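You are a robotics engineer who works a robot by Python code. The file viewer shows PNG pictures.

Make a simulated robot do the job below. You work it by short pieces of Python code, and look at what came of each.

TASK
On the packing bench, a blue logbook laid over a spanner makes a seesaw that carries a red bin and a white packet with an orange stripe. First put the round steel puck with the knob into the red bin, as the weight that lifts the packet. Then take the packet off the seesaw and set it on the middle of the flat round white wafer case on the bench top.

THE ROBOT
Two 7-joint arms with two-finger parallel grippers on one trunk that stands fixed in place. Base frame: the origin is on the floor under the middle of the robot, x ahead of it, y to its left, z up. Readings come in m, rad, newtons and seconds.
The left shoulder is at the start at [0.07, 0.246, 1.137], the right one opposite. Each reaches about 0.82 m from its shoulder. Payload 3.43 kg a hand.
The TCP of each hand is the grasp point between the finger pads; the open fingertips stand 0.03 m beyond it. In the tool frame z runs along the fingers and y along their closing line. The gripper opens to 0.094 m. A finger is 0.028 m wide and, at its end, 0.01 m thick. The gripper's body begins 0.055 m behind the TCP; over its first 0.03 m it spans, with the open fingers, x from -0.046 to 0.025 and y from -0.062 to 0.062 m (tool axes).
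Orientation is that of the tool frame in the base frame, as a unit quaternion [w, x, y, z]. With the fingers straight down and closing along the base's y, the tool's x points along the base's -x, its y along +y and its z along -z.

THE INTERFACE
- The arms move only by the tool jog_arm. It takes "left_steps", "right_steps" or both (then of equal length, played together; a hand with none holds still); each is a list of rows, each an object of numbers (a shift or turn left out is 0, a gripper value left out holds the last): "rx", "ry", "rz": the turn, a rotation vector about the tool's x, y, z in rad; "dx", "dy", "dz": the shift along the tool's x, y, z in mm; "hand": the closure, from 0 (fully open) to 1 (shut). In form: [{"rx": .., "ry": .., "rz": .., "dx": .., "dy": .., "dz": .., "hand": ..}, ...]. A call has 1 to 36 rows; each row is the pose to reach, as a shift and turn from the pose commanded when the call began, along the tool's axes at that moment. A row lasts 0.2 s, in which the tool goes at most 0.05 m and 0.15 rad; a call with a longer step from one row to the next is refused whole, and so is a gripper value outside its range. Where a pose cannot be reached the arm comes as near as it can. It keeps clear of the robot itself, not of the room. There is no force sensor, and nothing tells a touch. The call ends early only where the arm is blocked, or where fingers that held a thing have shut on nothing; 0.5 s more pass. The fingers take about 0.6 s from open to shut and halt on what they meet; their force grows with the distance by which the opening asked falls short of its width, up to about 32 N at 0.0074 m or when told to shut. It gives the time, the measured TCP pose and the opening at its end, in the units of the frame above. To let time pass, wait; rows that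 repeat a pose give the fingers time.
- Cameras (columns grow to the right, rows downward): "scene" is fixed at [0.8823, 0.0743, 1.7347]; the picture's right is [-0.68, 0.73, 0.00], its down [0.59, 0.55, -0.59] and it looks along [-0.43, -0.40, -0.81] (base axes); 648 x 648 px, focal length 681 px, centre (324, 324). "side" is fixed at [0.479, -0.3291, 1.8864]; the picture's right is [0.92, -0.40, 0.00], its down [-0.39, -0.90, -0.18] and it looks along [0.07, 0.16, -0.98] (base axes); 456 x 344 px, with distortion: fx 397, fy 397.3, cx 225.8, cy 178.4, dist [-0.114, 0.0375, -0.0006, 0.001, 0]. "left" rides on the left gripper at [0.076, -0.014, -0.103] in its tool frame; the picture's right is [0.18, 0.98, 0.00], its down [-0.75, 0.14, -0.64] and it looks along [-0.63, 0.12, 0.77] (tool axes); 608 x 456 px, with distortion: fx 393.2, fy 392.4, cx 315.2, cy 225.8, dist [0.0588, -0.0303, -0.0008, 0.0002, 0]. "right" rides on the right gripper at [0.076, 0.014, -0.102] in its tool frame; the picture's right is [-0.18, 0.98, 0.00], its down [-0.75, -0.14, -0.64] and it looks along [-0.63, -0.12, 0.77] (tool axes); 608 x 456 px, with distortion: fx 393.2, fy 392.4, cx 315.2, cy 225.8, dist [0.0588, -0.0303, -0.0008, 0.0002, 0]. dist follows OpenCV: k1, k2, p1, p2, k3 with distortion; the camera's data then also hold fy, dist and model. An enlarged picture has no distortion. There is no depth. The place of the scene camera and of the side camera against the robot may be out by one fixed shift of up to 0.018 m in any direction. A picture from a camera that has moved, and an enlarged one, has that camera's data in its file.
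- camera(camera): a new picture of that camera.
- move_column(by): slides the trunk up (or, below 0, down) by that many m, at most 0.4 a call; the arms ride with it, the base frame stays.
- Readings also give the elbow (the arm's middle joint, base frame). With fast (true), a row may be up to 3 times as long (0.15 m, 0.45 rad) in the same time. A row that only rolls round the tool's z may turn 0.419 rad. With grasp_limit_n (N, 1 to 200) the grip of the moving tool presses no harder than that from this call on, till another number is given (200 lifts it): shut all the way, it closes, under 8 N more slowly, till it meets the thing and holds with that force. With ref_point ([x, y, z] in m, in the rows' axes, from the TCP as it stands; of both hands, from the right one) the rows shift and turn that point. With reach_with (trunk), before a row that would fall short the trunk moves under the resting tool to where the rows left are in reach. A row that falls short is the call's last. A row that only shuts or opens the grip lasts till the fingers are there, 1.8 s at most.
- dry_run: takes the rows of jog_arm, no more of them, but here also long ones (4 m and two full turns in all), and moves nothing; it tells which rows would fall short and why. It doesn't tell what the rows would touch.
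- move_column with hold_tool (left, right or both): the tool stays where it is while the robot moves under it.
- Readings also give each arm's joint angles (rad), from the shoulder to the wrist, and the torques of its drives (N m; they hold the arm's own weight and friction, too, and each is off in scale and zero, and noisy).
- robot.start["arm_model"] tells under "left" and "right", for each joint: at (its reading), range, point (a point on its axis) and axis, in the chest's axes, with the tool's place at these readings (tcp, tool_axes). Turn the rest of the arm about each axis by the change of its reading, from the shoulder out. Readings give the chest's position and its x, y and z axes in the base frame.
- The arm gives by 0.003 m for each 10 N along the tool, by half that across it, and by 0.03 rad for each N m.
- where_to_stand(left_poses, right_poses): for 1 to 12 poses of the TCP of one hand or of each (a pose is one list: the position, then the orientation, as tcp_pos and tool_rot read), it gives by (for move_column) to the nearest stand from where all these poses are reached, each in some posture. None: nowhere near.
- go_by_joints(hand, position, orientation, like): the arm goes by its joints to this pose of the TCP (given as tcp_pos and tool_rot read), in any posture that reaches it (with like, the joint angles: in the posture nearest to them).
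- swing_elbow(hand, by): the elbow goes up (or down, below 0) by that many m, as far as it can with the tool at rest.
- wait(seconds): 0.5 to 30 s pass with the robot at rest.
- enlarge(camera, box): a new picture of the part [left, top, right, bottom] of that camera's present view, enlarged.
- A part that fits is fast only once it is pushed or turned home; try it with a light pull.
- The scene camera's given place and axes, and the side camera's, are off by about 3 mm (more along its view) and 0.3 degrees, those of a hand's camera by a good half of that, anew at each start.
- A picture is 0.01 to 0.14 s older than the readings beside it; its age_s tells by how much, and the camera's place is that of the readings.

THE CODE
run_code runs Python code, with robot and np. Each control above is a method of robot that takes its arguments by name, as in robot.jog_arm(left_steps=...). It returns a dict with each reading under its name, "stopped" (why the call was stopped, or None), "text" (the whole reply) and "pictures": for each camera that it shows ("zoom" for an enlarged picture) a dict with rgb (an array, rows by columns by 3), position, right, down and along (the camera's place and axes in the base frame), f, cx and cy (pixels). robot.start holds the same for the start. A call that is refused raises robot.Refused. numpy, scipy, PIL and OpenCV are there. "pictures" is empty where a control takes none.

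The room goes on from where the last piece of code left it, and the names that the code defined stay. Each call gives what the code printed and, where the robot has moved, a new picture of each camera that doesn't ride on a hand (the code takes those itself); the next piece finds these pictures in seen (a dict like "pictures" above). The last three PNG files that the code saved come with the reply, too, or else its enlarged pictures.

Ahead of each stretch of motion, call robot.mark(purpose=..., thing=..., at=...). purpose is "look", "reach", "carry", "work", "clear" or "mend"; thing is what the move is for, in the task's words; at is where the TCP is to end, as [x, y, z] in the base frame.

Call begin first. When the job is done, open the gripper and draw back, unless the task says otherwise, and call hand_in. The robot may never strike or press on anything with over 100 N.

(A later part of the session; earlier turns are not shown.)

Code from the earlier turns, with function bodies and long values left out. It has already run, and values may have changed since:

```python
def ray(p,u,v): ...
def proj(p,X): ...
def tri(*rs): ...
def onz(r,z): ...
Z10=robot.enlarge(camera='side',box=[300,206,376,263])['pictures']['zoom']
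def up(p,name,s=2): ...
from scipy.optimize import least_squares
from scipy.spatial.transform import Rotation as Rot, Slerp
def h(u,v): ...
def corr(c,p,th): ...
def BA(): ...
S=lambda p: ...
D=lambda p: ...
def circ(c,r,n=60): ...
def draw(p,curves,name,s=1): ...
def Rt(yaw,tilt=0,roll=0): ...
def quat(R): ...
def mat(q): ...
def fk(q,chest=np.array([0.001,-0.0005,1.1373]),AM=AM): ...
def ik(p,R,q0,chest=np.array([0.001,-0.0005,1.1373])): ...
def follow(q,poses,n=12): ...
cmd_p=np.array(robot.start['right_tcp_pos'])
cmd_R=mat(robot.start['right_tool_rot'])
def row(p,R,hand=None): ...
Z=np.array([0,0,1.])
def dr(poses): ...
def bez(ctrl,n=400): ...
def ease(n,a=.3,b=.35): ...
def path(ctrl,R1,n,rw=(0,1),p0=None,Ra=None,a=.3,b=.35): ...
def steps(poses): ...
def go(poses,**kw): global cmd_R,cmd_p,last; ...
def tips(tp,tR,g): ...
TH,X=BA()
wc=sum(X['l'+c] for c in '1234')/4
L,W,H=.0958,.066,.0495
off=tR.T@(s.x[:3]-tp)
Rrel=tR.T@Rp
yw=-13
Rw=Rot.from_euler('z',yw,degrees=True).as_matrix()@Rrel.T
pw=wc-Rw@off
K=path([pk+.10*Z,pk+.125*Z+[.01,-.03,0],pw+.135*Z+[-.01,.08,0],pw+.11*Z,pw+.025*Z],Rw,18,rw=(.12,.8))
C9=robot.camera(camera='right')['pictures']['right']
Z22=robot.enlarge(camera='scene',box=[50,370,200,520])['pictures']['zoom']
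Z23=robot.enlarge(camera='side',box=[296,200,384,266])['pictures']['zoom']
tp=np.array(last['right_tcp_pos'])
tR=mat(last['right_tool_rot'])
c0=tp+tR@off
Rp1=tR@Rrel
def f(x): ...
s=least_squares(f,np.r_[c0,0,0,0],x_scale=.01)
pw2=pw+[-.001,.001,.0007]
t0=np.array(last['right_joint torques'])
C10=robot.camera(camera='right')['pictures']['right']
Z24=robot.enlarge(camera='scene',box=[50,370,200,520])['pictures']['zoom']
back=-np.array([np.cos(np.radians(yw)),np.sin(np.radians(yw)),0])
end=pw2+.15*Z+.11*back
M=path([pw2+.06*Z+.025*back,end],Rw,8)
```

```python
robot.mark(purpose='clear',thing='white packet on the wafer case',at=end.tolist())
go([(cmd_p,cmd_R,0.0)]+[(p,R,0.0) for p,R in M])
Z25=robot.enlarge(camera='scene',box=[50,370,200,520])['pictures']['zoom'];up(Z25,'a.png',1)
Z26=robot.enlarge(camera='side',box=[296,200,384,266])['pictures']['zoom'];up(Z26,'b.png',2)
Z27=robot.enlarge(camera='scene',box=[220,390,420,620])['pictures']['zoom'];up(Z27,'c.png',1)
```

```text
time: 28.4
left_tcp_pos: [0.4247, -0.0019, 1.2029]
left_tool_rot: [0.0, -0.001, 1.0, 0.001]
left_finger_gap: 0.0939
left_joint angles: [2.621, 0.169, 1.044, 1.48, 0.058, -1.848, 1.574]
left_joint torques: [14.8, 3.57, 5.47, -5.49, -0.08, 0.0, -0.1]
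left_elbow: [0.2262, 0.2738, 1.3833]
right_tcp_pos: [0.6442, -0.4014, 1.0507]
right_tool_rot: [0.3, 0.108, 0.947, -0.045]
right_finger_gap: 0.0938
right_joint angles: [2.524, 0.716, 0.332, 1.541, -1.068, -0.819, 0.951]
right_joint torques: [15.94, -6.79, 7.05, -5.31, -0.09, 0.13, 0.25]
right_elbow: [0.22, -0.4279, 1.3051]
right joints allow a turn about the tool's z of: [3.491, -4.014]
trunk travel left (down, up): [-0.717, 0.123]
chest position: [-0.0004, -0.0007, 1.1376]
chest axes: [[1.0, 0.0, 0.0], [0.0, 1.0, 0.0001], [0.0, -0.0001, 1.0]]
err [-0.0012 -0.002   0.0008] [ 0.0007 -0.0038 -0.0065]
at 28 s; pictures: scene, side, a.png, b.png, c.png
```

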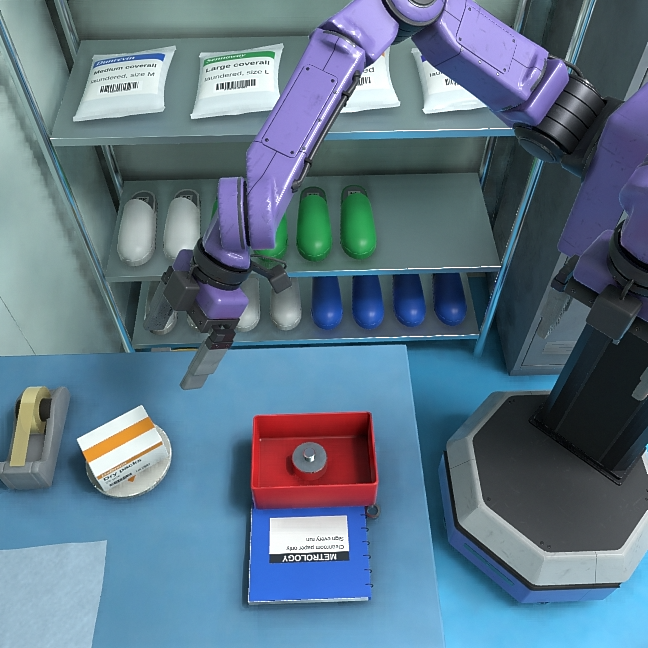

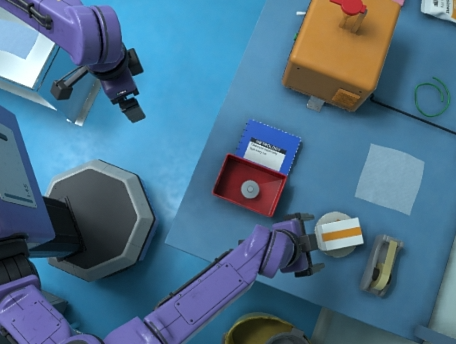

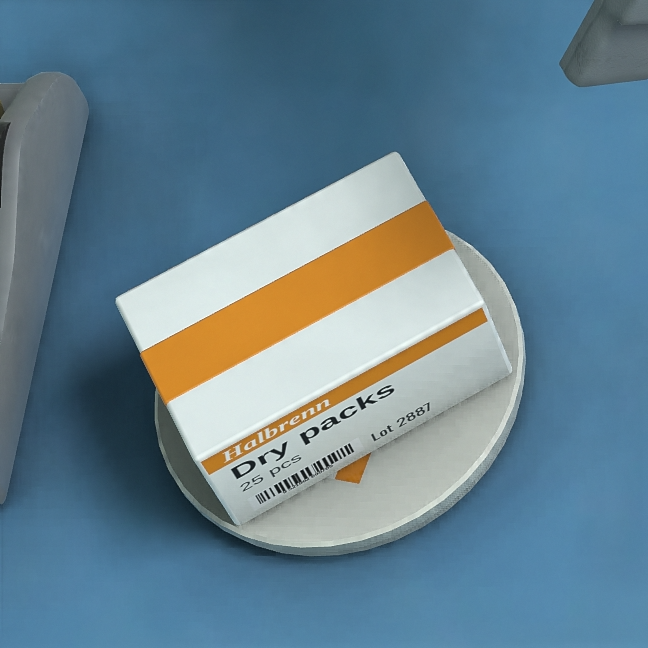

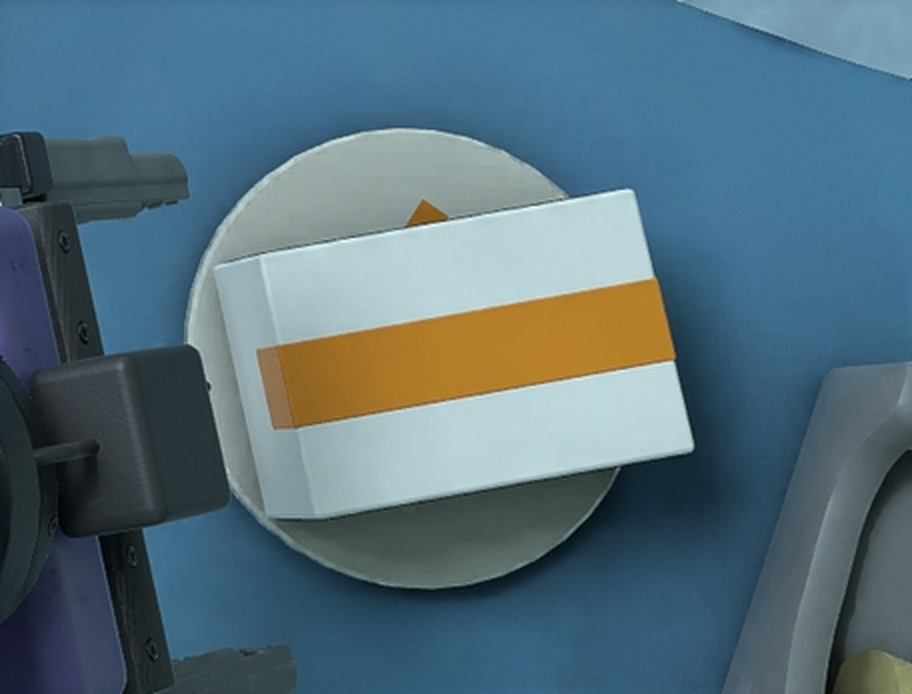

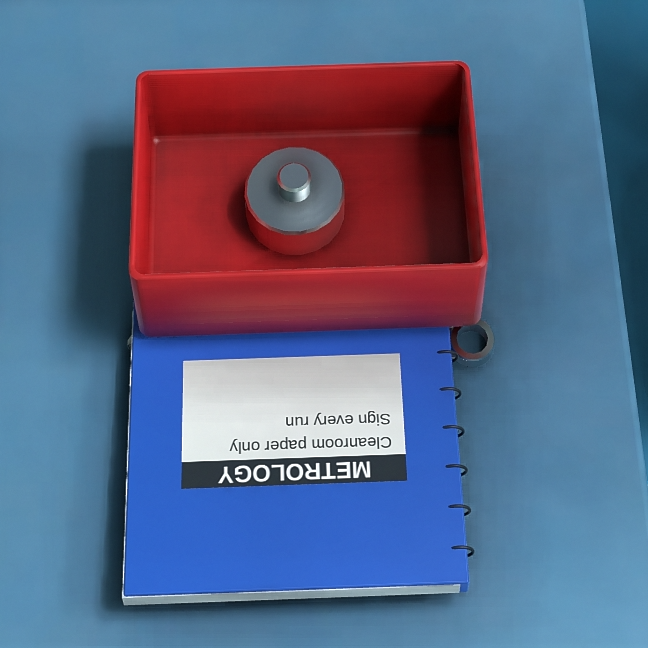

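```python
cs=[tri(ray(S(Z25),*a),ray(D(Z26),*h(*b)))[0] for a,b in [((115,299),(694,451)),((397,152),(316,517)),((483,302),(261,256)),((195,459),(634,189))]]
print(np.array(cs),np.mean(cs,0)-wc)
```

```text
[[ 0.7992 -0.471   0.9088]
 [ 0.707  -0.4483  0.9091]
 [ 0.7223 -0.3858  0.9101]
 [ 0.8141 -0.4077  0.9109]] [ 0.00039794 -0.00111789  0.04960824]
at 28 s; pictures: none, as the robot has not moved
```

Request:
hand_in()

```text
Handed in.
```

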